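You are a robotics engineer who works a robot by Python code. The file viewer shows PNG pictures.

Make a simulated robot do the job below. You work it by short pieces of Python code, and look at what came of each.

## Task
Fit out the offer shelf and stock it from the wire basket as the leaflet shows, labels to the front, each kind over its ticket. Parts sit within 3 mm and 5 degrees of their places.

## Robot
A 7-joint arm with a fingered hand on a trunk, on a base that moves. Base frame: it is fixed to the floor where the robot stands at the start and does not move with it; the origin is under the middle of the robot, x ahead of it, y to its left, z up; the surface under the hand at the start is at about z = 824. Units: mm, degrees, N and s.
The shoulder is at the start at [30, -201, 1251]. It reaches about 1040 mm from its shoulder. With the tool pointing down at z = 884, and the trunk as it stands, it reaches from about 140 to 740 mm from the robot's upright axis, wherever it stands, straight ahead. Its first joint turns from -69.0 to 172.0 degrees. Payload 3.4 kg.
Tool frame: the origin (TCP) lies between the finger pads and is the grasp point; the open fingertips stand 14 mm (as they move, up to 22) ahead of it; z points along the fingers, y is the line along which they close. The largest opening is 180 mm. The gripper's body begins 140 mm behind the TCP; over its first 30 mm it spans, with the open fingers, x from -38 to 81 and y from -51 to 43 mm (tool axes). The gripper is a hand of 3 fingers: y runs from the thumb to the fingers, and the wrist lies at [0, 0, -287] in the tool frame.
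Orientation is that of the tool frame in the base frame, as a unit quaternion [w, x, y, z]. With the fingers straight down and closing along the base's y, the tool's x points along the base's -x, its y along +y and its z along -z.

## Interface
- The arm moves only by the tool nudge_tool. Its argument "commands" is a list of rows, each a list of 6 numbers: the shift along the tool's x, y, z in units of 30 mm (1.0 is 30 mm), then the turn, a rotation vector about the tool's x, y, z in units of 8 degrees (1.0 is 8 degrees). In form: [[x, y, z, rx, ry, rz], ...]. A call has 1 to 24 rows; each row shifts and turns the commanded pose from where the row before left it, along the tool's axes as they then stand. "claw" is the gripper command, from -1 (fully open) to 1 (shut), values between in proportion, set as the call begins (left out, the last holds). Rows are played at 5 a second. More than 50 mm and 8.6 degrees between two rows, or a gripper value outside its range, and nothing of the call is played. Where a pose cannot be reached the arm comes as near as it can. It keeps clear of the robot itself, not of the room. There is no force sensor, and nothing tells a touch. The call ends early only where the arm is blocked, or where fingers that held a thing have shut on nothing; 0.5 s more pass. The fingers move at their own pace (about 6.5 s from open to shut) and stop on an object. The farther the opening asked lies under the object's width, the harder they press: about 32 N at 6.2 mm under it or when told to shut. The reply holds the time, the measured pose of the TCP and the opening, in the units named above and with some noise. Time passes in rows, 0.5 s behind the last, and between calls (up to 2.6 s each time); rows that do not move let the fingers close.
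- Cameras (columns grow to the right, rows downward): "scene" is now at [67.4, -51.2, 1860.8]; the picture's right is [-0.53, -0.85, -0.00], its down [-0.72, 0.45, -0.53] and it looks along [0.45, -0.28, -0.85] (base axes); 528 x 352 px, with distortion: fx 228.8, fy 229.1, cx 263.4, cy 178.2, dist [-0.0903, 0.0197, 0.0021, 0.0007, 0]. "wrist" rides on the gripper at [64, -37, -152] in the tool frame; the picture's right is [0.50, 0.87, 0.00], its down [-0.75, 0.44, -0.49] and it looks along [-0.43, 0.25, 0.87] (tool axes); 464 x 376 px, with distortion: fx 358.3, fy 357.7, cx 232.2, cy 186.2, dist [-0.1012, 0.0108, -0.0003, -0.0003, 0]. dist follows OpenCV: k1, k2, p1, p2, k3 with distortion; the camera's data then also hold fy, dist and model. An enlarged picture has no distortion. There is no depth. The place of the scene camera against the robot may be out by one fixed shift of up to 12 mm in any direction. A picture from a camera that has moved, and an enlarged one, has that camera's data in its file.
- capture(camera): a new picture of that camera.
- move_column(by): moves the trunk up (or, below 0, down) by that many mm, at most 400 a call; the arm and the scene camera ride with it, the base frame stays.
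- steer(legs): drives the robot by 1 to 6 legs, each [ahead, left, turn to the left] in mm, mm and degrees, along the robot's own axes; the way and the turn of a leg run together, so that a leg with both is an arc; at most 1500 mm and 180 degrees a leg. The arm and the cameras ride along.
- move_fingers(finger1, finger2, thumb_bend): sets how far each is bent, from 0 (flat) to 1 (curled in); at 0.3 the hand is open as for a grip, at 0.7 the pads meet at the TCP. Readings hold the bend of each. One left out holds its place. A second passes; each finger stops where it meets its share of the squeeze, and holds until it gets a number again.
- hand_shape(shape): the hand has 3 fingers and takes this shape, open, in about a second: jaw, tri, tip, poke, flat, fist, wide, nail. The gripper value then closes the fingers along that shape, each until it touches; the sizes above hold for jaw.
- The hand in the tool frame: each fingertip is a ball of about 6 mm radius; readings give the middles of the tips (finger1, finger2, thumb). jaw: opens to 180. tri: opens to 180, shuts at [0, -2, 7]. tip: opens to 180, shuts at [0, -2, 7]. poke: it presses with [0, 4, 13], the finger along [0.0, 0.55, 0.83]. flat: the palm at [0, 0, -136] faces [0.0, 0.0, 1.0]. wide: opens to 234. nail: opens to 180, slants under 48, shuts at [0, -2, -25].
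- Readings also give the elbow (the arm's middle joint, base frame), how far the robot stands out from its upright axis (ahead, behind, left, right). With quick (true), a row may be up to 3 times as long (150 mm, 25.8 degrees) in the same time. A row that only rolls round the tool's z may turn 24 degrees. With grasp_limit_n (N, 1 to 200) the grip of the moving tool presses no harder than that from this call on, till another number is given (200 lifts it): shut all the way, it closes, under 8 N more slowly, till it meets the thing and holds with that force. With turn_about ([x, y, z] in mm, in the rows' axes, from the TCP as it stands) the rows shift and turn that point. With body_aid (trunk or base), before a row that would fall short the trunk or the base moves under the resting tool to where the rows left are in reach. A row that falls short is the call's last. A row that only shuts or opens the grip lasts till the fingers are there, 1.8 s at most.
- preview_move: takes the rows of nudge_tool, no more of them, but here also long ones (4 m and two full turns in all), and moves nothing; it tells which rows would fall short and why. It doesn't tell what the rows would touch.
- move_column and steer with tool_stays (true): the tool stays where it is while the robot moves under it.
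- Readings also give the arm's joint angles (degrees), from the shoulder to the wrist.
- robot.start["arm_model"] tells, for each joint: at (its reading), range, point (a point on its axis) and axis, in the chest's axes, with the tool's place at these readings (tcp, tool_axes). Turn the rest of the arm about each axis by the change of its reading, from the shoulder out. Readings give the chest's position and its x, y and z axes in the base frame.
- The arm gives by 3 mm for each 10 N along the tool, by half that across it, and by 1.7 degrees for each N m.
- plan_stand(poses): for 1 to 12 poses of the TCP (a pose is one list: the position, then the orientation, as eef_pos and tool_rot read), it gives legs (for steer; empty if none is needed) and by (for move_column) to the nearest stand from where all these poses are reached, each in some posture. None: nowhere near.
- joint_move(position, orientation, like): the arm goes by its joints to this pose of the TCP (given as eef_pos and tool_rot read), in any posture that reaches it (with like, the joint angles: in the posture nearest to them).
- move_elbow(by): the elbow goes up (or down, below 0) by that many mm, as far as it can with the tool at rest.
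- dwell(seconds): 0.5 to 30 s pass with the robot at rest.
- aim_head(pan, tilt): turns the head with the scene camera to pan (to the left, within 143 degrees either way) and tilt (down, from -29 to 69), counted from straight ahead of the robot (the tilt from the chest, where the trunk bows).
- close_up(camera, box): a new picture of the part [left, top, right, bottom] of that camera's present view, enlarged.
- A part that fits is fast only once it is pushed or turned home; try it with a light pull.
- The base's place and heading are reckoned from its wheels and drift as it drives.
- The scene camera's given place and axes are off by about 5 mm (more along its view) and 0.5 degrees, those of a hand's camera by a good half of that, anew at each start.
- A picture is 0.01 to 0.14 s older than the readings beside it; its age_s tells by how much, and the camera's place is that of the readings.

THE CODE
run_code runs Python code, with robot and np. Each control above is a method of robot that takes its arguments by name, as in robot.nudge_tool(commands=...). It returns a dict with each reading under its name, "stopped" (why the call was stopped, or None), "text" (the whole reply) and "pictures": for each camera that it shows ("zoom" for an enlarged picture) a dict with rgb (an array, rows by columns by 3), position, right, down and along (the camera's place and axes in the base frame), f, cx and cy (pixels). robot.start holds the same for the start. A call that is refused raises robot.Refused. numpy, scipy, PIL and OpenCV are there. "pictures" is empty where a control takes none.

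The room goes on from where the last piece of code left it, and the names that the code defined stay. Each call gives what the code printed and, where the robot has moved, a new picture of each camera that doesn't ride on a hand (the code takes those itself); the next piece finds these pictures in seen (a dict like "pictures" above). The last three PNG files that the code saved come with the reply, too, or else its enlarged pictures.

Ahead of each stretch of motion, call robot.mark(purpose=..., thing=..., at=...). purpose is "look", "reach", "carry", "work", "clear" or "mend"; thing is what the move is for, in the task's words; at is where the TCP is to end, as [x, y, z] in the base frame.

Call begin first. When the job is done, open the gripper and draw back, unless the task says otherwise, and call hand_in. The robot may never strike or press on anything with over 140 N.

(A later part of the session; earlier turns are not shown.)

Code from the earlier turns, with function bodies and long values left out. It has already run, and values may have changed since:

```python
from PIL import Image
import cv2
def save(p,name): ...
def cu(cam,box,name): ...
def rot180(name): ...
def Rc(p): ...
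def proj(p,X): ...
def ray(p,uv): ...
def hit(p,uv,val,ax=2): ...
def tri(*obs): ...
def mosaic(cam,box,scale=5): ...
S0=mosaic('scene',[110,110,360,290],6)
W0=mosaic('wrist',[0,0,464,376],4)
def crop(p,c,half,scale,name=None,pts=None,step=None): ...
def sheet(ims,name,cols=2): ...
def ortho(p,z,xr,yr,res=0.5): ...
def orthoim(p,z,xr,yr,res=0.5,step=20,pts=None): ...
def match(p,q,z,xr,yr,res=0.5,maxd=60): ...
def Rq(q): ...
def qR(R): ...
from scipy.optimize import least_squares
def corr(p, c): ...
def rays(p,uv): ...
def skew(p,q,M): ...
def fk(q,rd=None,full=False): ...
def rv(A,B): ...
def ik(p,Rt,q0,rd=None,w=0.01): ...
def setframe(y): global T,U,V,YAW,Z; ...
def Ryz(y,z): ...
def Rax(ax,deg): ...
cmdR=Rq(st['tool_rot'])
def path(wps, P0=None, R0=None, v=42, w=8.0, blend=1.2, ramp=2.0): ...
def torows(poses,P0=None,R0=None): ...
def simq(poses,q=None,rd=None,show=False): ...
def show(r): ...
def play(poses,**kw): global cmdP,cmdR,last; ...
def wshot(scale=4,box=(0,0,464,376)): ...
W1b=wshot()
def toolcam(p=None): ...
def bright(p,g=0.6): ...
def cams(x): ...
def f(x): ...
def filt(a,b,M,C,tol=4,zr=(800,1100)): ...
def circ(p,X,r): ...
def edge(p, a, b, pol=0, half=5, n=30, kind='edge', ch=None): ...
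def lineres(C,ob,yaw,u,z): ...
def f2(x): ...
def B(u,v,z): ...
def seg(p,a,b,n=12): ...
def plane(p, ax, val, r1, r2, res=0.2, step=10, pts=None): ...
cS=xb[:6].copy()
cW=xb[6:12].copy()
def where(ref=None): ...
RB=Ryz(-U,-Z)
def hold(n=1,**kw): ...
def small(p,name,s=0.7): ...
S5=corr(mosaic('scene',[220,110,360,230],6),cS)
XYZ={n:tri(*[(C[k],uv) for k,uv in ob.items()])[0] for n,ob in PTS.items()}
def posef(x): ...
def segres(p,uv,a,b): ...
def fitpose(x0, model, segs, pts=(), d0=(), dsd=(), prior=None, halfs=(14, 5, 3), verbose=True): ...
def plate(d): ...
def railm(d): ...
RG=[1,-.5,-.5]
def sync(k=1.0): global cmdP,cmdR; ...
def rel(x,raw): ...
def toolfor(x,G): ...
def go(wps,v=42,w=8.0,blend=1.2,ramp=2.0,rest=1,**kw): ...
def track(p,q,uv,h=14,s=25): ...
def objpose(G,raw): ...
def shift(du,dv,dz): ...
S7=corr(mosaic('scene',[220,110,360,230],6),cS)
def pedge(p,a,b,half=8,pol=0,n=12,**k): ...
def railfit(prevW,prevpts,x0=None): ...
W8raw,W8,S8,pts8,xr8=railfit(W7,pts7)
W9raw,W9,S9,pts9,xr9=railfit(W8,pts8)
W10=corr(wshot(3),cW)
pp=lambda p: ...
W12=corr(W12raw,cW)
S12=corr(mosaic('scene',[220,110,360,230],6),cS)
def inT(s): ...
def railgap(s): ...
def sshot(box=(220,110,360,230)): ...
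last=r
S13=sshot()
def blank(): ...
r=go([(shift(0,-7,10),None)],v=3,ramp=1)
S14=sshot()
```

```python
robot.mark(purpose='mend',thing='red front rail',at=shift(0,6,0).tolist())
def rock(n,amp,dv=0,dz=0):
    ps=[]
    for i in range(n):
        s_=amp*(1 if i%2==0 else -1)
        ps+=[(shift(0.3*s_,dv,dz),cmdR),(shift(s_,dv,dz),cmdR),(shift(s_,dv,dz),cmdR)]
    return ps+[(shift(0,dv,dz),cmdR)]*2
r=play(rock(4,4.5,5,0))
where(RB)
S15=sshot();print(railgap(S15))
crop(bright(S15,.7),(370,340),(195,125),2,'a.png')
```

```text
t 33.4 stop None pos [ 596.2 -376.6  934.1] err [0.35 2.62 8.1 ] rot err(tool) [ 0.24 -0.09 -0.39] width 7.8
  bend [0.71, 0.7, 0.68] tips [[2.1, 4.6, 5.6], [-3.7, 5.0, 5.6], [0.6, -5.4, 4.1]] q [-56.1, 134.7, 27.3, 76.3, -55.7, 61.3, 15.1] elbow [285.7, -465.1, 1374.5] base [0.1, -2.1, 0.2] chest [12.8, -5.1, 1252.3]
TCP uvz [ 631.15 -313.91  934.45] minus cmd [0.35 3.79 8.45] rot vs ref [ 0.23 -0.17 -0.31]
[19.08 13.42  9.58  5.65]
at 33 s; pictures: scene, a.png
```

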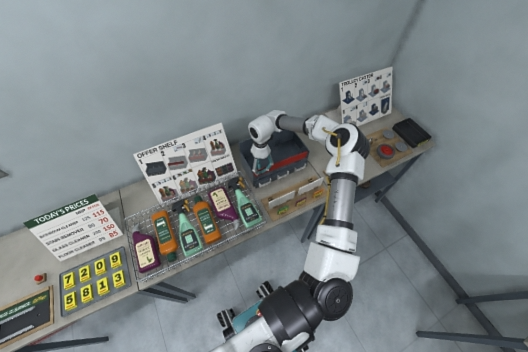

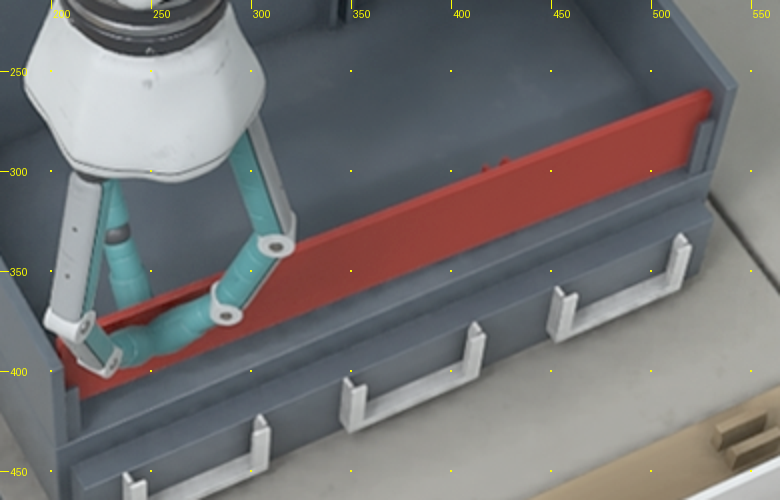

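```python
W15raw=wshot(4);W15=corr(W15raw,cW)
def resample(p,ref):
    s=ref['f']/p['f'];M=np.array([[s,0,ref['cx']-s*p['cx']],[0,s,ref['cy']-s*p['cy']]])
    return dict(p,f=ref['f'],cx=ref['cx'],cy=ref['cy'],rgb=cv2.warpAffine(p['rgb'],M,ref['rgb'].shape[1::-1],flags=cv2.INTER_CUBIC))
W10r=resample(W10,W12)
stat=[(XYZ[n]) for n in('slotB top FR','card BL','h2L lip FR','side top FL','side top FR')]+[hit(W12,(1310,375),862.3),hit(W12,(1500,760),838)]
railp=[((1310,70),934),((1245,180),934.5),((866,952),943)]
for n,p in(('W10',W10r),('W15',W15)):
    uv0=proj(W12,stat);uv=np.array([track(bright(W12,.5),bright(p,.5),tuple(q),h=12,s=30) for q in uv0])
    o=least_squares(lambda c:np.r_[(proj(corr(p,c),stat)-uv).ravel()/.3,c[:3]/1,c[3:]/.15],np.zeros(6),loss='soft_l1');pc=corr(p,o.x)
    print(n,o.x,(proj(pc,stat)-uv).T)
    for q,z in railp:
        X=hit(W12,q,z);t=track(W12,p,q,h=10,s=30);print('  ',X@T,np.array(t)-proj(pc,X)[0],(hit(pc,t,z)-X)@T)
crop(bright(W15,.55),(1100,560),(480,540),1.3,'a.png',pts=proj(W15,stat))
```

```text
cam in tool [  63.12  -37.21 -152.25] [0. 0. 0.] [[0.4988, 0.8667, 0.0006], [-0.7541, 0.4343, -0.4928], [-0.4273, 0.2454, 0.8701]]
W10 [ 0.25  0.79 -0.67  0.07  0.04 -0.08] [[ -0.26   0.43   0.07   0.01   0.04   0.16  -2.81]
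 [  0.19   0.21  -0.06   0.19  -1.65   0.21 -27.04]]
   [ 641.5  -384.11  934.  ] [ 1.65 -0.58] [-0.11 -0.12  0.  ]
   [ 641.37 -373.07  934.5 ] [ 1.98 -0.85] [-0.13 -0.17  0.  ]
   [ 632.7  -277.89  943.  ] [1.42 1.2 ] [-0.24  0.07  0.  ]
W15 [ 0.23 -0.34  0.44  0.17  0.04 -0.07] [[ 0.11  0.57  0.03 -0.08 -0.05  0.07 -2.77]
 [-0.18  0.28 -0.01 -0.05  0.26  0.1  -2.61]]
   [ 641.5  -384.11  934.  ] [-0.03 -0.12] [ 0.01 -0.01  0.  ]
   [ 641.37 -373.07  934.5 ] [0.67 0.33] [-0.07 -0.01  0.  ]
   [ 632.7  -277.89  943.  ] [0.06 0.13] [-0.02  0.01  0.  ]
at 33 s; pictures: a.png
```

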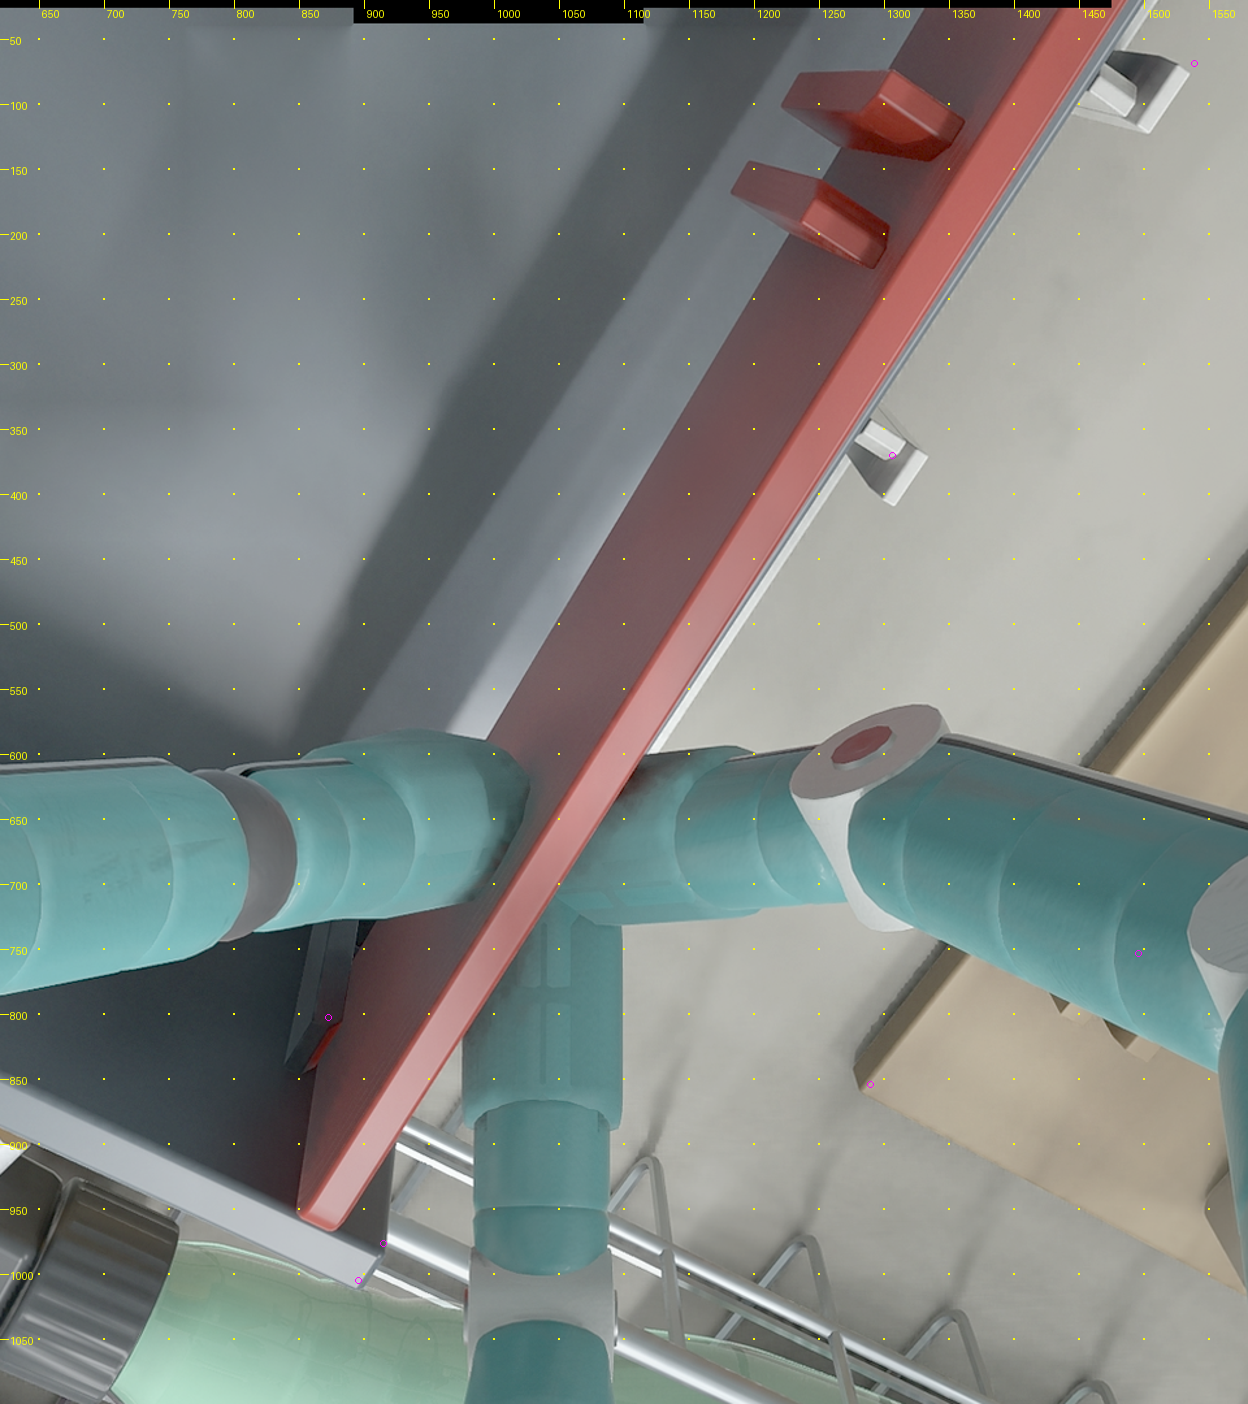

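```python
def railmove(p):
    uv0=proj(W12,stat[:6]);uv=np.array([track(bright(W12,.5),bright(p,.5),tuple(q),h=12,s=45) for q in uv0])
    o=least_squares(lambda c:np.r_[(proj(corr(p,c),stat[:6])-uv).ravel()/.3,c[:3]/1,c[3:]/.15],np.zeros(6),loss='soft_l1');pc=corr(p,o.x)
    print('cam',o.x,np.abs(proj(pc,stat[:6])-uv).max(1))
    for q,z in railp:
        X=hit(W12,q,z);t=track(W12,p,q,h=10,s=45);print('  ',X@T,np.array(t)-proj(pc,X)[0],(hit(pc,t,z)-X)@T)
robot.mark(purpose='mend',thing='red front rail',at=shift(1,0,8).tolist())
r=go([(shift(9,0,0),None)],v=4,ramp=1)
where(RB)
W16=corr(wshot(4),cW);railmove(W16);crop(bright(W16,.55),(1000,760),(250,270),1.3,'a.png')
```

```text
t 34.6 stop None pos [ 598.8 -376.7  933. ] err [-6.    3.42  7.  ] rot err(tool) [-0.41 -0.06 -0.31] width 7.2
  bend [0.71, 0.7, 0.76] tips [[1.1, 8.1, 4.9], [-4.7, 8.0, 4.9], [0.3, -1.4, 3.0]] q [-57.3, 135.5, 27.7, 74.2, -54.5, 62.3, 13.7] elbow [285.5, -459.0, 1374.6] base [-0.1, -2.1, 0.2] chest [9.3, -4.5, 1252.6]
TCP uvz [ 633.31 -314.89  933.32] minus cmd [-6.49  2.81  7.32] rot vs ref [-0.39 -0.24 -0.34]
cam in tool [  64.44  -36.8  -152.14] [0. 0. 0.] [[0.5004, 0.8657, 0.0018], [-0.7524, 0.4359, -0.4938], [-0.4284, 0.2458, 0.8695]]
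cam [-1.06  0.47 -0.12  0.17  0.16 -0.05] [0.3  0.05 0.01 0.32 0.78 0.07]
   [ 641.5  -384.11  934.  ] [-0.79 -0.01] [0.07 0.04 0.  ]
   [ 641.37 -373.07  934.5 ] [-0.55  0.19] [0.04 0.04 0.  ]
   [ 632.7  -277.89  943.  ] [0.51 0.2 ] [-0.07 -0.01  0.  ]
at 35 s; pictures: scene, a.png
```

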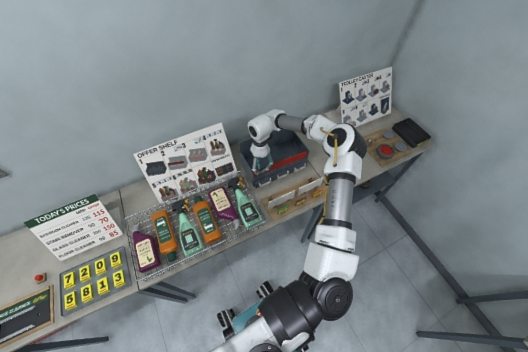

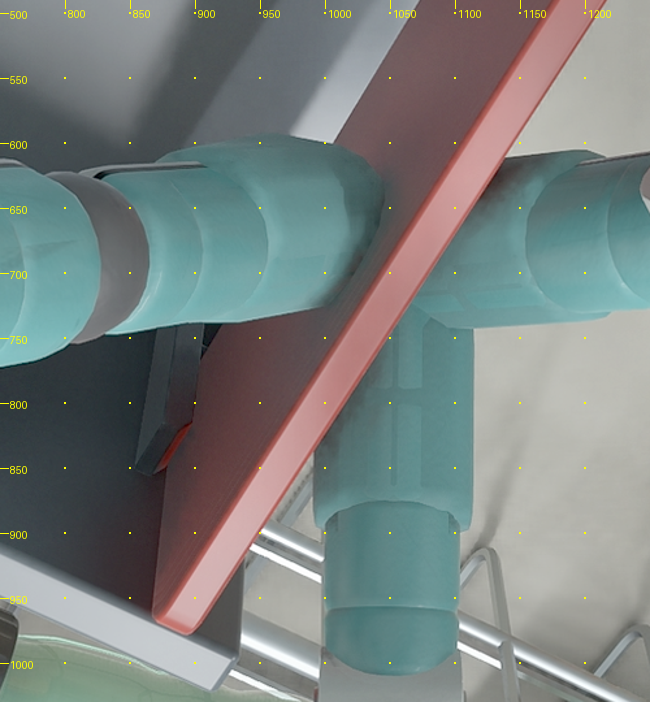

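```python
r=go([(shift(-18,0,0),None)],v=7,ramp=1)
where(RB)
W17=corr(wshot(4),cW);railmove(W17);crop(bright(W17,.55),(1000,760),(250,270),1.3,'a.png')
```

```text
t 35.8 stop None pos [ 595.  -377.   933.9] err [8.11 1.32 7.9 ] rot err(tool) [ 0.72 -0.12 -0.47] width 8.9
  bend [0.71, 0.71, 0.68] tips [[1.2, 2.0, 5.8], [-5.4, 3.1, 3.4], [-0.1, -6.8, 5.3]] q [-54.9, 134.0, 26.7, 78.0, -56.3, 60.5, 15.8] elbow [278.4, -468.9, 1380.0] base [0.3, -2.2, 0.2] chest [13.0, -5.9, 1251.7]
TCP uvz [ 628.59 -315.29  932.37] minus cmd [6.79 2.41 6.37] rot vs ref [ 0.73 -0.3  -0.35]
cam in tool [  64.27  -35.67 -150.29] [0. 0. 0.] [[0.4981, 0.867, 0.0017], [-0.7535, 0.4338, -0.4939], [-0.4291, 0.2448, 0.8694]]
cam [-0.97  1.07 -0.85  0.09  0.14 -0.01] [0.41 0.06 0.09 0.04 0.75 0.13]
   [ 641.5  -384.11  934.  ] [1.57 0.93] [-0.18 -0.01  0.  ]
   [ 641.37 -373.07  934.5 ] [0.82 0.33] [-0.09 -0.02  0.  ]
   [ 632.7  -277.89  943.  ] [ 0.38 -0.06] [-0.04 -0.03  0.  ]
at 36 s; pictures: scene, a.png
```

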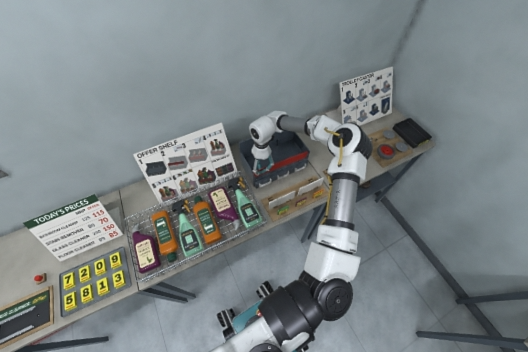

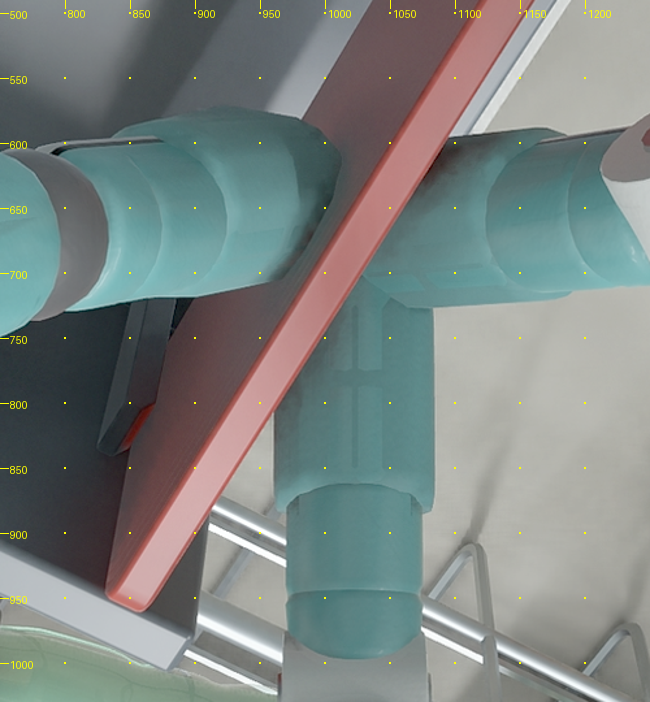

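```python
robot.mark(purpose='mend',thing='red front rail',at=B(631.2,-548,896).tolist())
r=go([(B(630.8,-316,934.5),None)],v=8,ramp=1,rest=0)
r=hold(1,claw=0.68)
r=go([(B(631,-325,963),None),(B(631,-540,955),None),(B(631,-548,930),None),(B(631,-548,896),None,14)],v=38,blend=0.6,ramp=1.5)
where(RB)
W18=corr(wshot(4),cW);S18=sshot();print(railgap(S18))
sheet([crop(bright(W18,.6),(1000,760),(600,760),.6),crop(bright(S18,.7),(420,300),(195,165),2.5)],'a.png')
```

```text
t 36.8 stop None pos [ 596.6 -377.3  936.2] err [0.58 0.23 1.7 ] rot err(tool) [-0.16  0.01 -0.31] width 7.9
  bend [0.71, 0.7, 0.68] tips [[0.9, 3.7, 6.2], [-5.2, 4.6, 4.2], [-0.3, -6.1, 5.3]] q [-55.5, 134.8, 26.8, 76.7, -55.4, 61.5, 15.1] elbow [279.4, -463.1, 1378.9] base [-0.1, -2.0, 0.2] chest [12.7, -6.3, 1251.6]
t 38.8 stop None pos [ 596.8 -377.1  937.7] err [0.78 0.43 3.2 ] rot err(tool) [ 0.16 -0.01 -0.31] width 30.8
  bend [0.63, 0.63, 0.63] tips [[17.7, 10.9, 7.1], [-18.1, 10.9, 7.0], [0.0, -20.6, 6.7]] q [-55.3, 134.8, 26.8, 76.7, -55.5, 61.6, 15.2] elbow [282.7, -465.0, 1379.8] base [0.0, -2.1, 0.2] chest [14.8, -5.7, 1252.3]
t 41.7 stop None pos [ 574.5 -608.3  896.7] err [1.5  0.09 0.7 ] rot err(tool) [ 0.16 -0.01 -0.31] width 30.8
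  bend [0.63, 0.63, 0.63] tips [[17.7, 10.9, 7.1], [-18.1, 10.9, 7.0], [0.0, -20.6, 6.7]] q [-62.6, 124.7, 19.3, 52.2, -44.8, 64.2, -17.5] elbow [247.1, -508.8, 1320.1] base [0.0, -2.1, 0.2] chest [14.4, -8.8, 1250.6]
TCP uvz [ 631.32 -547.04  896.28] minus cmd [0.32 0.96 0.28] rot vs ref [ 0.1  -0.03 -0.2 ]
cam in tool [  63.41  -35.89 -151.51] [0. 0. 0.] [[0.4983, 0.867, -0.0007], [-0.7547, 0.4334, -0.4925], [-0.4267, 0.246, 0.8704]]
[18.75 13.28  9.53  7.1 ]
at 42 s; pictures: scene, a.png
```

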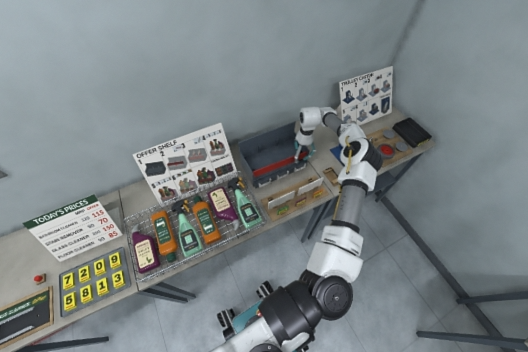

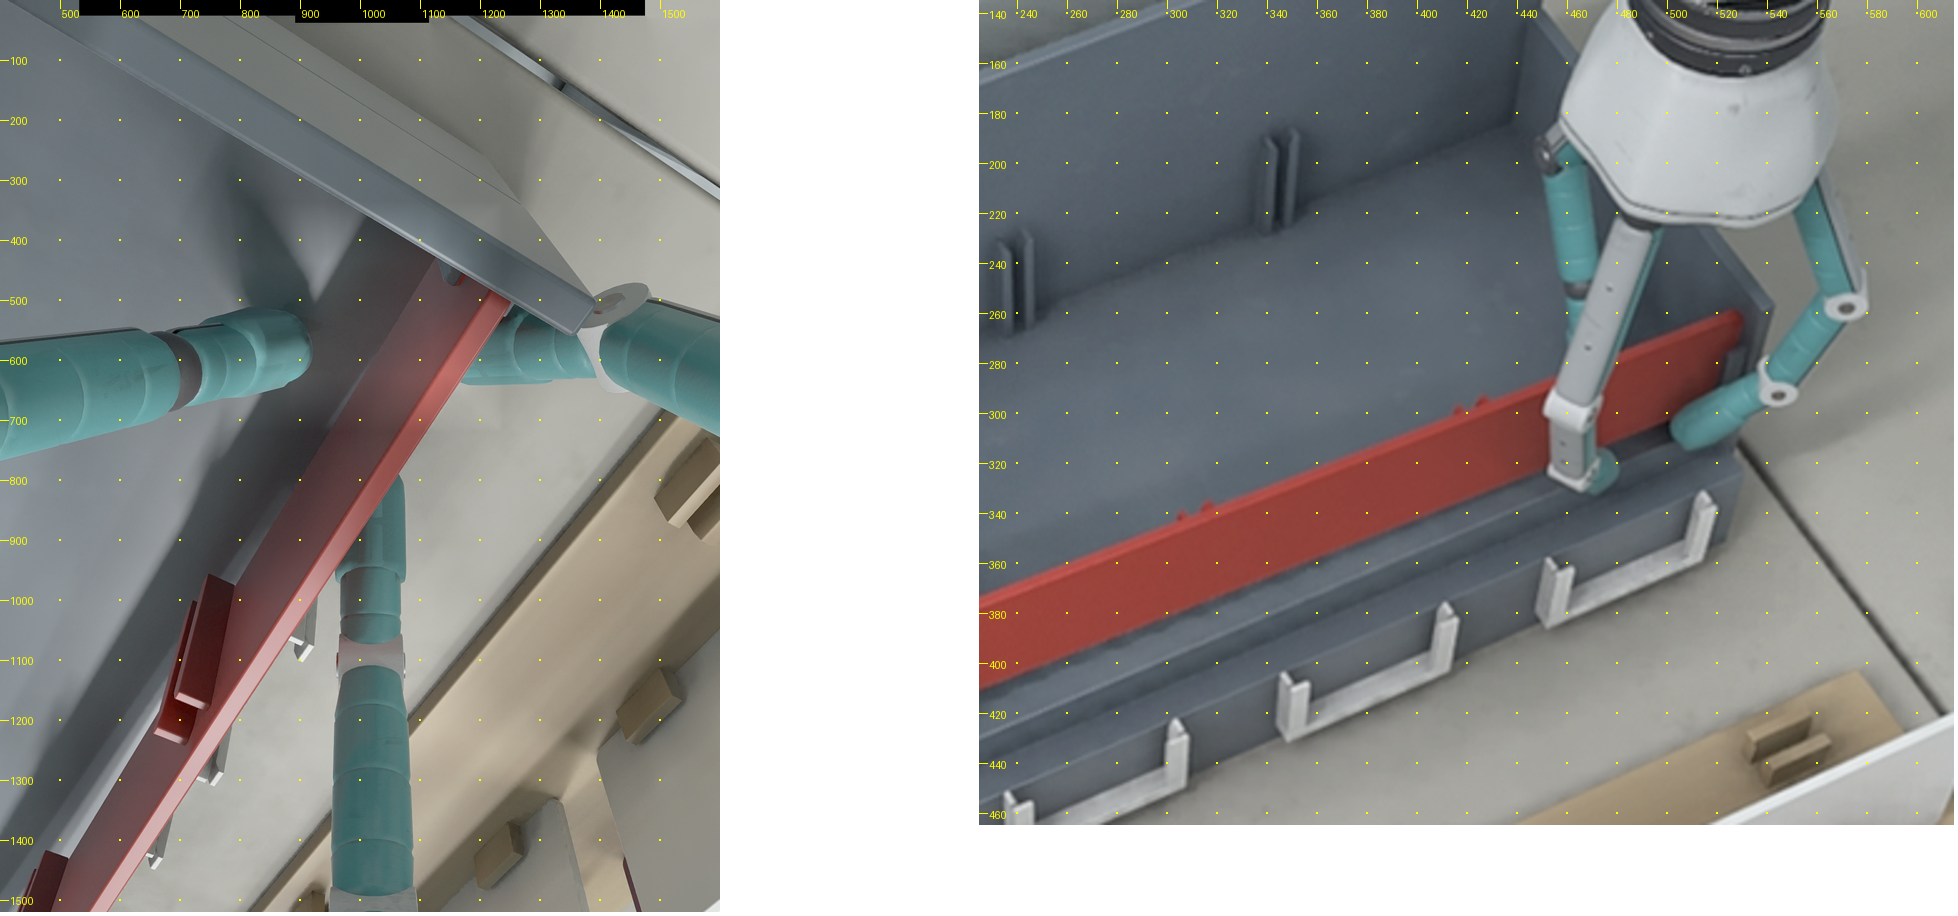

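```python
robot.mark(purpose='mend',thing='red front rail',at=shift(0,0,13).tolist())
r=hold(1,claw=1)
r=go([(shift(0,2,14),None)],v=4,ramp=1)
where(RB)
W19=corr(wshot(4),cW);S19=sshot();print(railgap(S19))
stat2=[hit(W18,(1358,555),937.8),hit(W18,(900,1085),862.3),hit(W18,(750,1300),862.3),hit(W18,(655,1440),862.3),hit(W18,(1528,872),845),hit(W18,(1200,1475),840),hit(W18,(1160,470),914)]
railp2=[((692,1162),927),((658,1220),927.5),((748,958),886)]
def railmove2(p):
    uv0=proj(W18,stat2);uv=np.array([track(bright(W18,.5),bright(p,.5),tuple(q),h=10,s=45) for q in uv0])
    o=least_squares(lambda c:np.r_[(proj(corr(p,c),stat2)-uv).ravel()/.3,c[:3]/1,c[3:]/.15],np.zeros(6),loss='cauchy');pc=corr(p,o.x)
    print('cam',o.x,np.abs(proj(pc,stat2)-uv).max(1))
    for q,z in railp2:
        X=hit(W18,q,z);t=track(W18,p,q,h=10,s=45);print('  ',X@T,np.array(t)-proj(pc,X)[0],(hit(pc,t,z)-X)@T)
railmove2(W19)
crop(bright(S19,.7),(380,320),(195,135),2.5,'a.png')
```

```text
t 43.6 stop None pos [ 574.2 -607.8  895.3] err [ 1.2   0.59 -0.7 ] rot err(tool) [ 0.16 -0.01 -0.39] width 3.9
  bend [0.71, 0.7, 0.72] tips [[1.9, 5.1, 6.3], [-4.4, 5.2, 5.1], [-0.6, -4.8, 6.4]] q [-62.6, 124.7, 19.4, 52.4, -44.9, 64.0, -17.4] elbow [247.1, -508.8, 1320.1] base [0.0, -2.1, 0.2] chest [14.0, -8.4, 1250.5]
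t 44.9 stop None pos [ 574.4 -608.3  897.4] err [  1.2  -1.9 -12.6] rot err(tool) [-0.49  0.02 -0.31] width 3.4
  bend [0.71, 0.71, 0.71] tips [[3.2, 5.1, 6.5], [-4.4, 5.2, 5.1], [-0.6, -4.8, 6.4]] q [-60.9, 124.5, 18.6, 53.7, -45.7, 64.3, -16.7] elbow [244.8, -513.1, 1327.8] base [0.1, -2.1, 0.2] chest [18.2, -12.6, 1251.3]
TCP uvz [ 630.54 -547.69  894.98] minus cmd [ -0.46  -1.69 -15.02] rot vs ref [-0.27 -0.   -0.34]
cam in tool [  63.95  -34.64 -149.67] [0. 0. 0.] [[0.5005, 0.8657, 0.0035], [-0.7537, 0.4376, -0.4903], [-0.426, 0.2428, 0.8715]]
[18.62 13.21  9.71 17.4 ]
cam [-0.85  0.45 -1.38 -0.08 -0.04  0.02] [22.95  0.27  0.1   0.08  0.1   0.06  0.01]
   [ 641.75 -488.57  927.  ] [-0.48  1.23] [-0.03  0.2   0.  ]
   [ 641.57 -478.57  927.5 ] [-0.18  1.2 ] [-0.06  0.19  0.  ]
   [ 641.54 -488.08  886.  ] [0.19 0.53] [-0.06  0.07  0.  ]
at 45 s; pictures: scene, a.png
```

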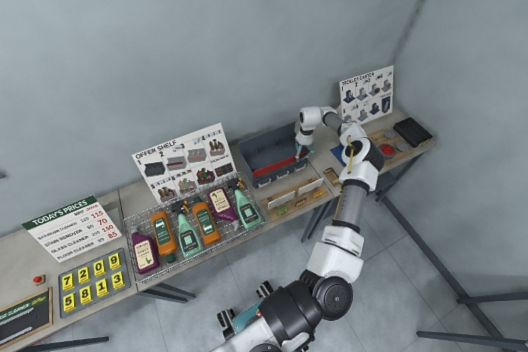

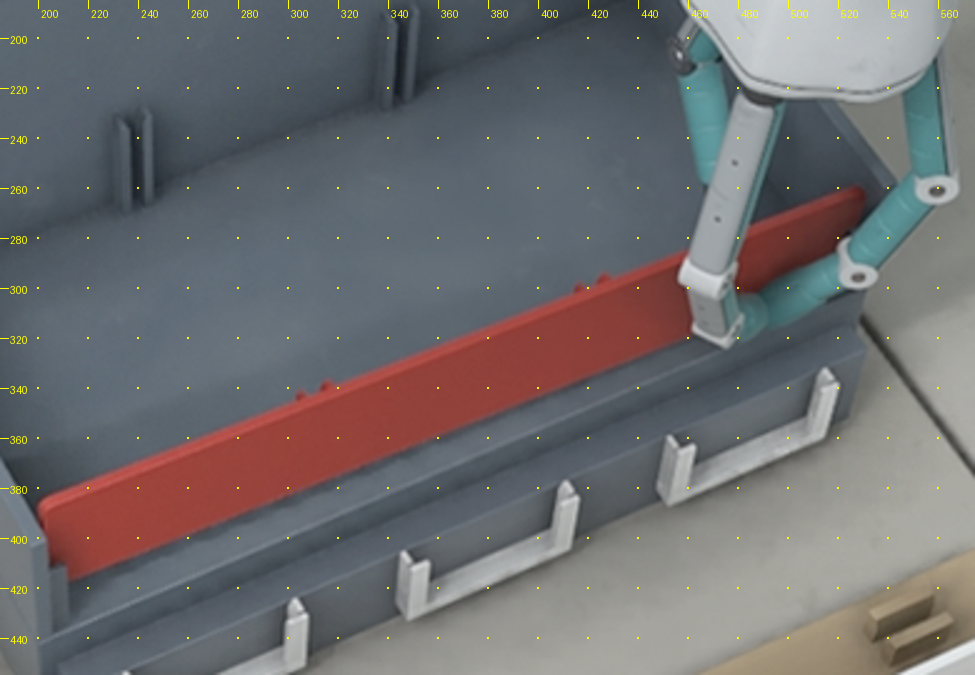

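```python
def rock(n,amp,dv=0,dz=0):
    ps=[]
    for i in range(n):
        s_=amp*(1 if i%2==0 else -1)
        ps+=[(shift(0.3*s_,dv,dz),cmdR)]+[(shift(s_,dv,dz),cmdR)]*3
    return ps+[(shift(0,dv,dz),cmdR)]*2
r=play(rock(4,10,0,-2))
where(RB)
W20=corr(wshot(4),cW);S20=sshot();print(railgap(S20));railmove2(W20)
crop(bright(S20,.7),(380,320),(195,135),2.5,'a.png')
```

```text
t 48.7 stop None pos [ 573.3 -608.6  901.2] err [ 0.1 -2.2 -6.8] rot err(tool) [-0.09 -0.08 -0.23] width 2.4
  bend [0.71, 0.71, 0.69] tips [[2.9, 4.2, 7.4], [-3.3, 3.9, 4.6], [0.4, -7.0, 6.0]] q [-60.3, 124.8, 17.9, 53.9, -45.2, 64.2, -16.6] elbow [244.5, -511.0, 1331.2] base [-0.1, -1.9, 0.2] chest [16.7, -10.8, 1250.5]
TCP uvz [ 628.57 -545.59  899.55] minus cmd [-2.43  0.41 -8.45] rot vs ref [-0.13 -0.06 -0.2 ]
cam in tool [  61.36  -34.35 -150.33] [0. 0. 0.] [[0.4995, 0.8662, -0.0009], [-0.7546, 0.4346, -0.4917], [-0.4256, 0.2463, 0.8707]]
[18.53 13.3   9.9  25.35]
cam [-0.96  0.14 -1.15  0.17  0.02  0.16] [8.11 2.58 0.78 0.07 4.58 1.31 9.61]
   [ 641.75 -488.57  927.  ] [-0.21  6.69] [-0.4   0.97  0.  ]
   [ 641.57 -478.57  927.5 ] [0.41 6.18] [-0.44  0.91  0.  ]
   [ 641.54 -488.08  886.  ] [-0.13  4.25] [-0.29  0.68  0.  ]
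at 49 s; pictures: scene, a.png
```

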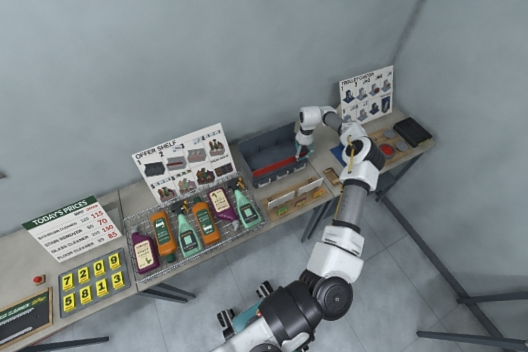

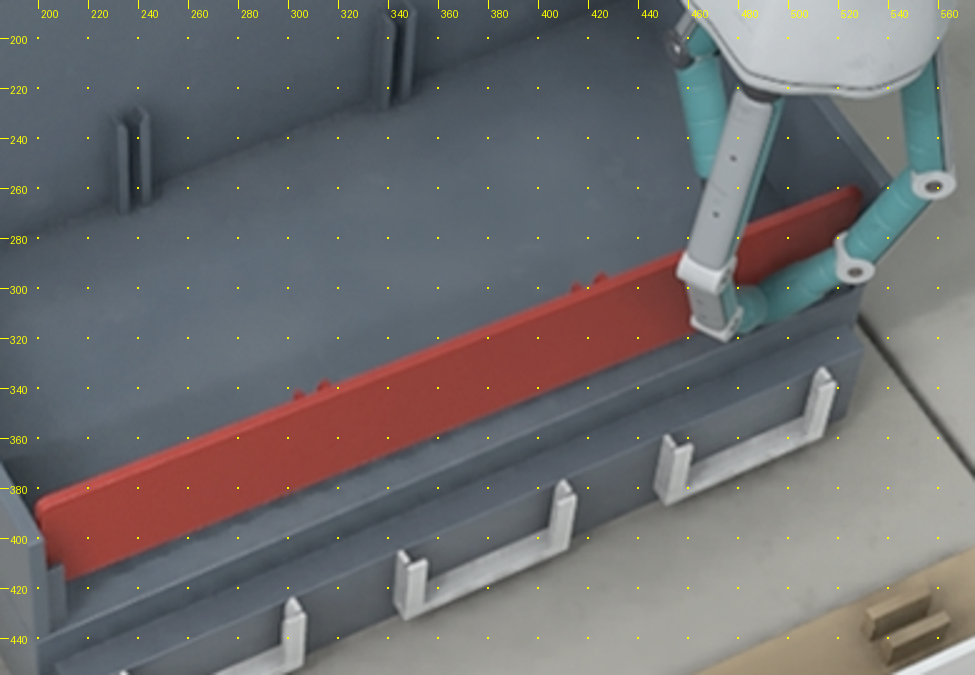

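```python
from scipy.ndimage import map_coordinates,gaussian_filter1d
SPT=[(199,400),(234,452),(243,476),(303,424),(347,405),(350,428),(412,378),(453,360),(455,384),(237,232),(113,208),(130,428),(305,540),(548,432),(332,595),(380,630),(490,580)]
def regS(s,ref=None):
    ref=ref or S5
    X=np.array([hit(ref,q,870) for q in SPT]);uv=np.array([track(ref,s,q,h=9,s=9) for q in SPT])
    o=least_squares(lambda c:np.r_[(proj(corr(s,c),X)-uv).ravel()/.1,c[:3]/1,c[3:]/.1],np.zeros(6),loss='cauchy');return corr(s,o.x)
def edgez(s,u,v0,z0,sign):
    zs=np.arange(z0-5,z0+5,.02);rgb=s['rgb'].astype(float);g=(rgb[...,0]-rgb[...,1])
    pr=0
    for dv in np.linspace(-10,10,21):
        q=proj(s,np.c_[np.full(len(zs),u),np.full(len(zs),v0+dv),zs+dv*.05]@T.T);pr=pr+map_coordinates(g,[q[:,1],q[:,0]],order=1)/21
    pr=pr*sign;lo,hi=pr[:60].mean(),pr[-60:].mean()
    return zs[np.argmax(pr>(lo+hi)/2)]-z0 if hi-lo>45 else np.nan
vs=[-295,-335,-410,-450,-520,-565]
for n,s in(('7',S7),('8',S8),('9',S9),('12',S12),('13',S13),('14',S14),('15',S15),('18',S18),('19',S19),('20',S20)):
    s=regS(s);print(n,'top',np.array([edgez(s,634,v,935.4+(v+432)*.05,-1) for v in vs]),'bot',np.array([edgez(s,630,v,888.8+(v+430)*.05,1) for v in vs]))
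```

```text
7 top [2.72 2.52  nan  nan 2.02 1.9 ] bot [1.66 1.54 1.38 1.4  1.3  1.18]
8 top [2.52 2.32  nan  nan 1.8  1.62] bot [1.68 1.54 1.34 1.32 1.2  1.08]
9 top [2.32 2.16  nan  nan 1.82 1.66] bot [1.5  1.38 1.28 1.28 1.22 1.14]
12 top [ nan 2.66 2.32 2.32 2.32 2.18] bot [1.32 1.32 1.3  1.36 1.42 1.4 ]
13 top [ nan 2.64 2.3  2.36 2.4  2.26] bot [1.22 1.26 1.3  1.34 1.44 1.46]
14 top [ nan 2.48 2.22 2.32 2.38 2.24] bot [1.12 1.16 1.24 1.34 1.48 1.52]
15 top [ nan 2.5  2.26 2.32 2.38 2.26] bot [1.24 1.26 1.3  1.4  1.54 1.54]
18 top [2.08 2.06 2.26 2.34  nan 2.42] bot [1.08 1.14 1.24 1.4   nan  nan]
19 top [1.56 1.5  1.6  1.64  nan 1.68] bot [0.68 0.62 0.72 0.78  nan  nan]
20 top [1.46 1.52 1.84 2.    nan 2.42] bot [0.72 0.76 1.06 1.26  nan  nan]
at 49 s; pictures: none, as the robot has not moved
```

```python
def tiltnow():
    s0=sshot();s=regS(s0)
    a=np.array([edgez(s,634,v,937.4+(v+432)*TS,-1) for v in vs]);b=np.array([edgez(s,630,v,890+(v+430)*TS,1) for v in vs])
    ok=~np.isnan(a);k=np.polyfit(np.array(vs)[ok]+430,a[ok],1) if ok.sum()>1 else [np.nan]*2
    print('t',last['time_s'],'top',a,'bot',b,'end diff',(TS+k[0])*312,'centre',k[1]);return s0
TS=.045
r=robot.dwell(seconds=20);last=r;show(r);where(RB)
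S21=tiltnow();crop(bright(S21,.7),(380,320),(195,135),2,'a.png')
```

```text
t 68.7 stop None pos [ 573.8 -608.6  901.2] err [ 0.6 -2.2 -6.8] rot err(tool) [-0.09 -0.08 -0.23] width 2.1
  bend [0.7, 0.71, 0.69] tips [[2.9, 4.2, 7.4], [-3.3, 3.9, 4.6], [0.5, -5.9, 6.3]] q [-60.6, 124.9, 18.0, 53.6, -45.0, 64.3, -16.8] elbow [245.4, -511.2, 1331.3] base [0.0, -2.1, 0.2] chest [15.7, -11.2, 1250.1]
TCP uvz [ 628.97 -545.6   899.59] minus cmd [-2.03  0.4  -8.41] rot vs ref [-0.15 -0.08 -0.24]
t 68.7 top [0.26 0.14 0.16 0.18  nan 0.12] bot [0.44 0.32 0.34 0.38  nan  nan] end diff 14.148466831571747 centre 0.1653946480726576
at 69 s; pictures: scene, a.png
```

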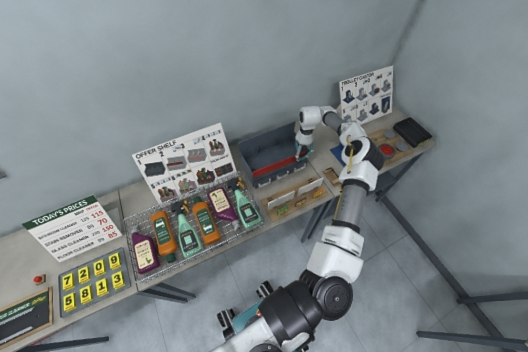

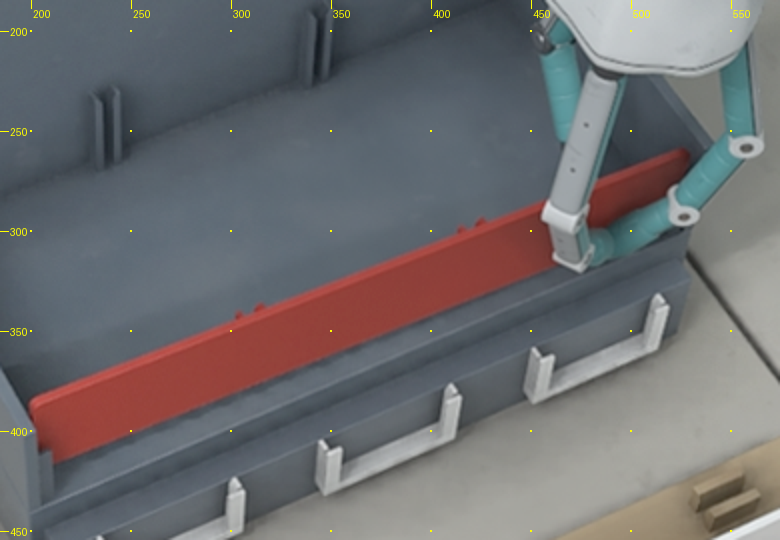

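```python
r=robot.dwell(seconds=30);last=r;show(r);where(RB)
S22=tiltnow();crop(bright(S22,.7),(380,320),(195,135),2,'a.png')
```

```text
t 98.7 stop None pos [ 573.8 -608.6  901.2] err [ 0.6 -2.2 -6.8] rot err(tool) [-0.09 -0.08 -0.23] width 2.1
  bend [0.7, 0.71, 0.69] tips [[2.9, 4.2, 7.4], [-3.3, 3.9, 4.6], [0.5, -5.9, 6.3]] q [-60.6, 124.9, 18.0, 53.6, -45.0, 64.3, -16.8] elbow [245.4, -511.2, 1331.3] base [0.0, -2.1, 0.2] chest [15.7, -11.2, 1250.1]
TCP uvz [ 628.97 -545.6   899.59] minus cmd [-2.03  0.4  -8.41] rot vs ref [-0.15 -0.08 -0.24]
t 98.7 top [0.28 0.16 0.18 0.2   nan 0.1 ] bot [0.42 0.32 0.36 0.38  nan  nan] end diff 14.191685181020773 centre 0.1747627614074816
at 99 s; pictures: scene, a.png
```

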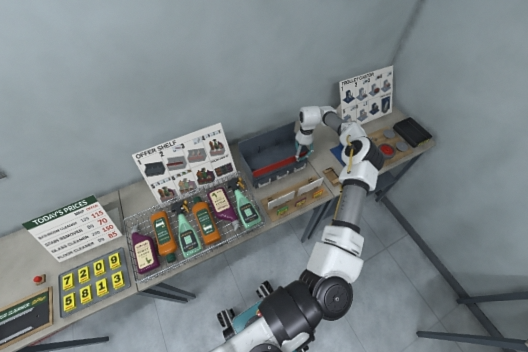

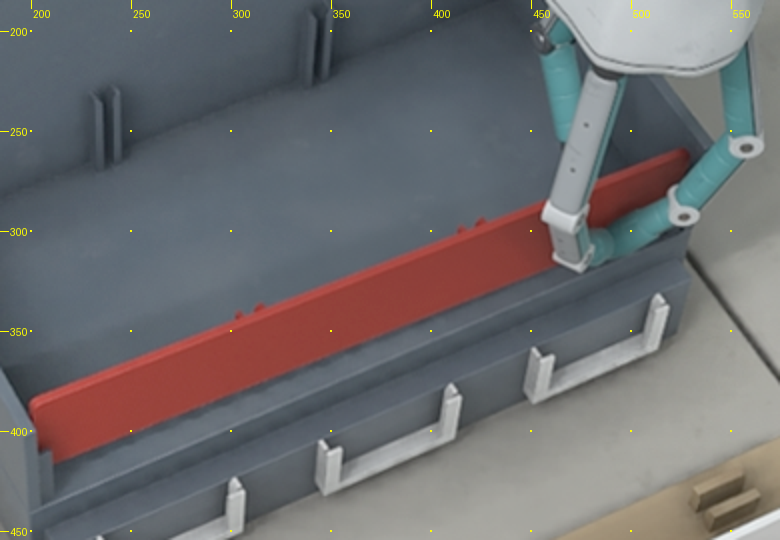

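```python
SP3=[((199,400),938),((234,452),862),((243,476),830),((303,424),862),((305,448),830),((347,405),862),((350,428),830),((412,378),862),((412,402),830),((453,360),862),((455,384),830),((514,333),862),((513,358),830),((237,232),927),((113,208),1008),((124,266),938),((212,455),862),((215,482),825)]
SPT2=[(305,540),(548,432),(332,595),(380,630),(490,580),(130,428),(600,520),(655,365)]
def regS(s,verbose=False):
    ref=S5
    X=np.array([hit(ref,q,z) for q,z in SP3]);uv=np.array([track(ref,s,q,h=7,s=9) for q,z in SP3])
    fn=lambda c:np.r_[(proj(corr(s,c),X)-uv).ravel()/.1,c[:3]/1,c[3:]/.1]
    o=least_squares(fn,np.zeros(6),loss='soft_l1');o=least_squares(fn,o.x,loss='cauchy');sc=corr(s,o.x)
    if verbose:
        X2=np.array([hit(ref,q,840) for q in SPT2]);uv2=np.array([track(ref,s,q,h=9,s=9) for q in SPT2])
        print('   reg',np.median(np.abs(proj(sc,X)-uv)).round(2),'bench vs shelf',np.median(uv2-proj(sc,X2),0))
    return sc
for n,s in(('7',S7),('8',S8),('9',S9),('12',S12),('13',S13),('14',S14),('15',S15),('18',S18),('19',S19),('20',S20),('21',S21),('22',S22)):
    s=regS(s,True);print(n,'top',np.array([edgez(s,634,v,937.4+(v+432)*.05,-1) for v in vs]),'bot',np.array([edgez(s,630,v,890+(v+430)*.05,1) for v in vs]))
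e=pedge(W18,(640,-587.5,937.5),(680,-587.5,937.5),14,1,kind='ridge');print('right wall inner',np.mean([(hit(W18,q,937.8)@T)[1] for q in e]),W18['position']@T)
print('h3L',hit(W18,(900,1101),862.3)@T)
W22=corr(wshot(4),cW)
sheet([crop(bright(p,.5),(1220,490),(110,90),4) for p in(W18,W19,W22)],'a.png',2)
```

```text
reg 0.06 bench vs shelf [-0.15 -0.02]
7 top [ 0.66  0.42   nan  0.44  0.1  -0.06] bot [0.58 0.44 0.3  0.34 0.26 0.16]
   reg 0.06 bench vs shelf [-0.05 -0.12]
8 top [ 0.58  0.4    nan   nan  0.12 -0.04] bot [0.6  0.48 0.34 0.36 0.28 0.2 ]
   reg 0.05 bench vs shelf [-0.08 -0.05]
9 top [ 0.64  0.42   nan   nan  0.16 -0.04] bot [0.62 0.46 0.36 0.34 0.28 0.22]
   reg 0.07 bench vs shelf [-0.1   0.05]
12 top [0.56 0.18 0.26 0.3  0.34 0.24] bot [0.14 0.1  0.16 0.28 0.38 0.36]
   reg 0.09 bench vs shelf [-0.3   0.13]
13 top [0.48 0.16 0.26 0.32 0.4  0.28] bot [0.06 0.06 0.18 0.24 0.38 0.4 ]
   reg 0.07 bench vs shelf [-0.48 -0.03]
14 top [0.54 0.16 0.28 0.38 0.46 0.36] bot [0.04 0.06 0.18 0.28 0.46 0.48]
   reg 0.04 bench vs shelf [ 0.12 -0.09]
15 top [0.64 0.24 0.34 0.4  0.48 0.38] bot [0.18 0.14 0.22 0.32 0.48 0.46]
   reg 0.05 bench vs shelf [-0.05  0.09]
18 top [0.06 0.04 0.28 0.38  nan 0.56] bot [-0.02  0.04  0.18  0.36   nan   nan]
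   reg 0.07 bench vs shelf [ 0.01 -0.04]
19 top [-0.04 -0.02  0.28  0.44   nan  0.76] bot [-0.12 -0.08  0.18  0.34   nan   nan]
   reg 0.07 bench vs shelf [-0.08 -0.1 ]
20 top [-0.34 -0.28  0.1   0.26   nan  0.72] bot [-0.16 -0.12  0.2   0.44   nan   nan]
   reg 0.07 bench vs shelf [0.03 0.01]
21 top [-0.44 -0.34  0.1   0.34   nan  0.94] bot [-0.24 -0.16  0.24  0.5    nan   nan]
   reg 0.07 bench vs shelf [0.04 0.  ]
22 top [-0.48 -0.38  0.06  0.28   nan  0.82] bot [-0.28 -0.18  0.22  0.46   nan   nan]
right wall inner -587.5108197181058 [ 669.37 -608.55 1050.63]
h3L [ 602.28 -456.66  862.3 ]
cam in tool [  61.46  -34.36 -150.33] [0. 0. 0.] [[0.5002, 0.8658, -0.001], [-0.754, 0.4349, -0.4922], [-0.4258, 0.247, 0.8704]]
at 99 s; pictures: a.png
```

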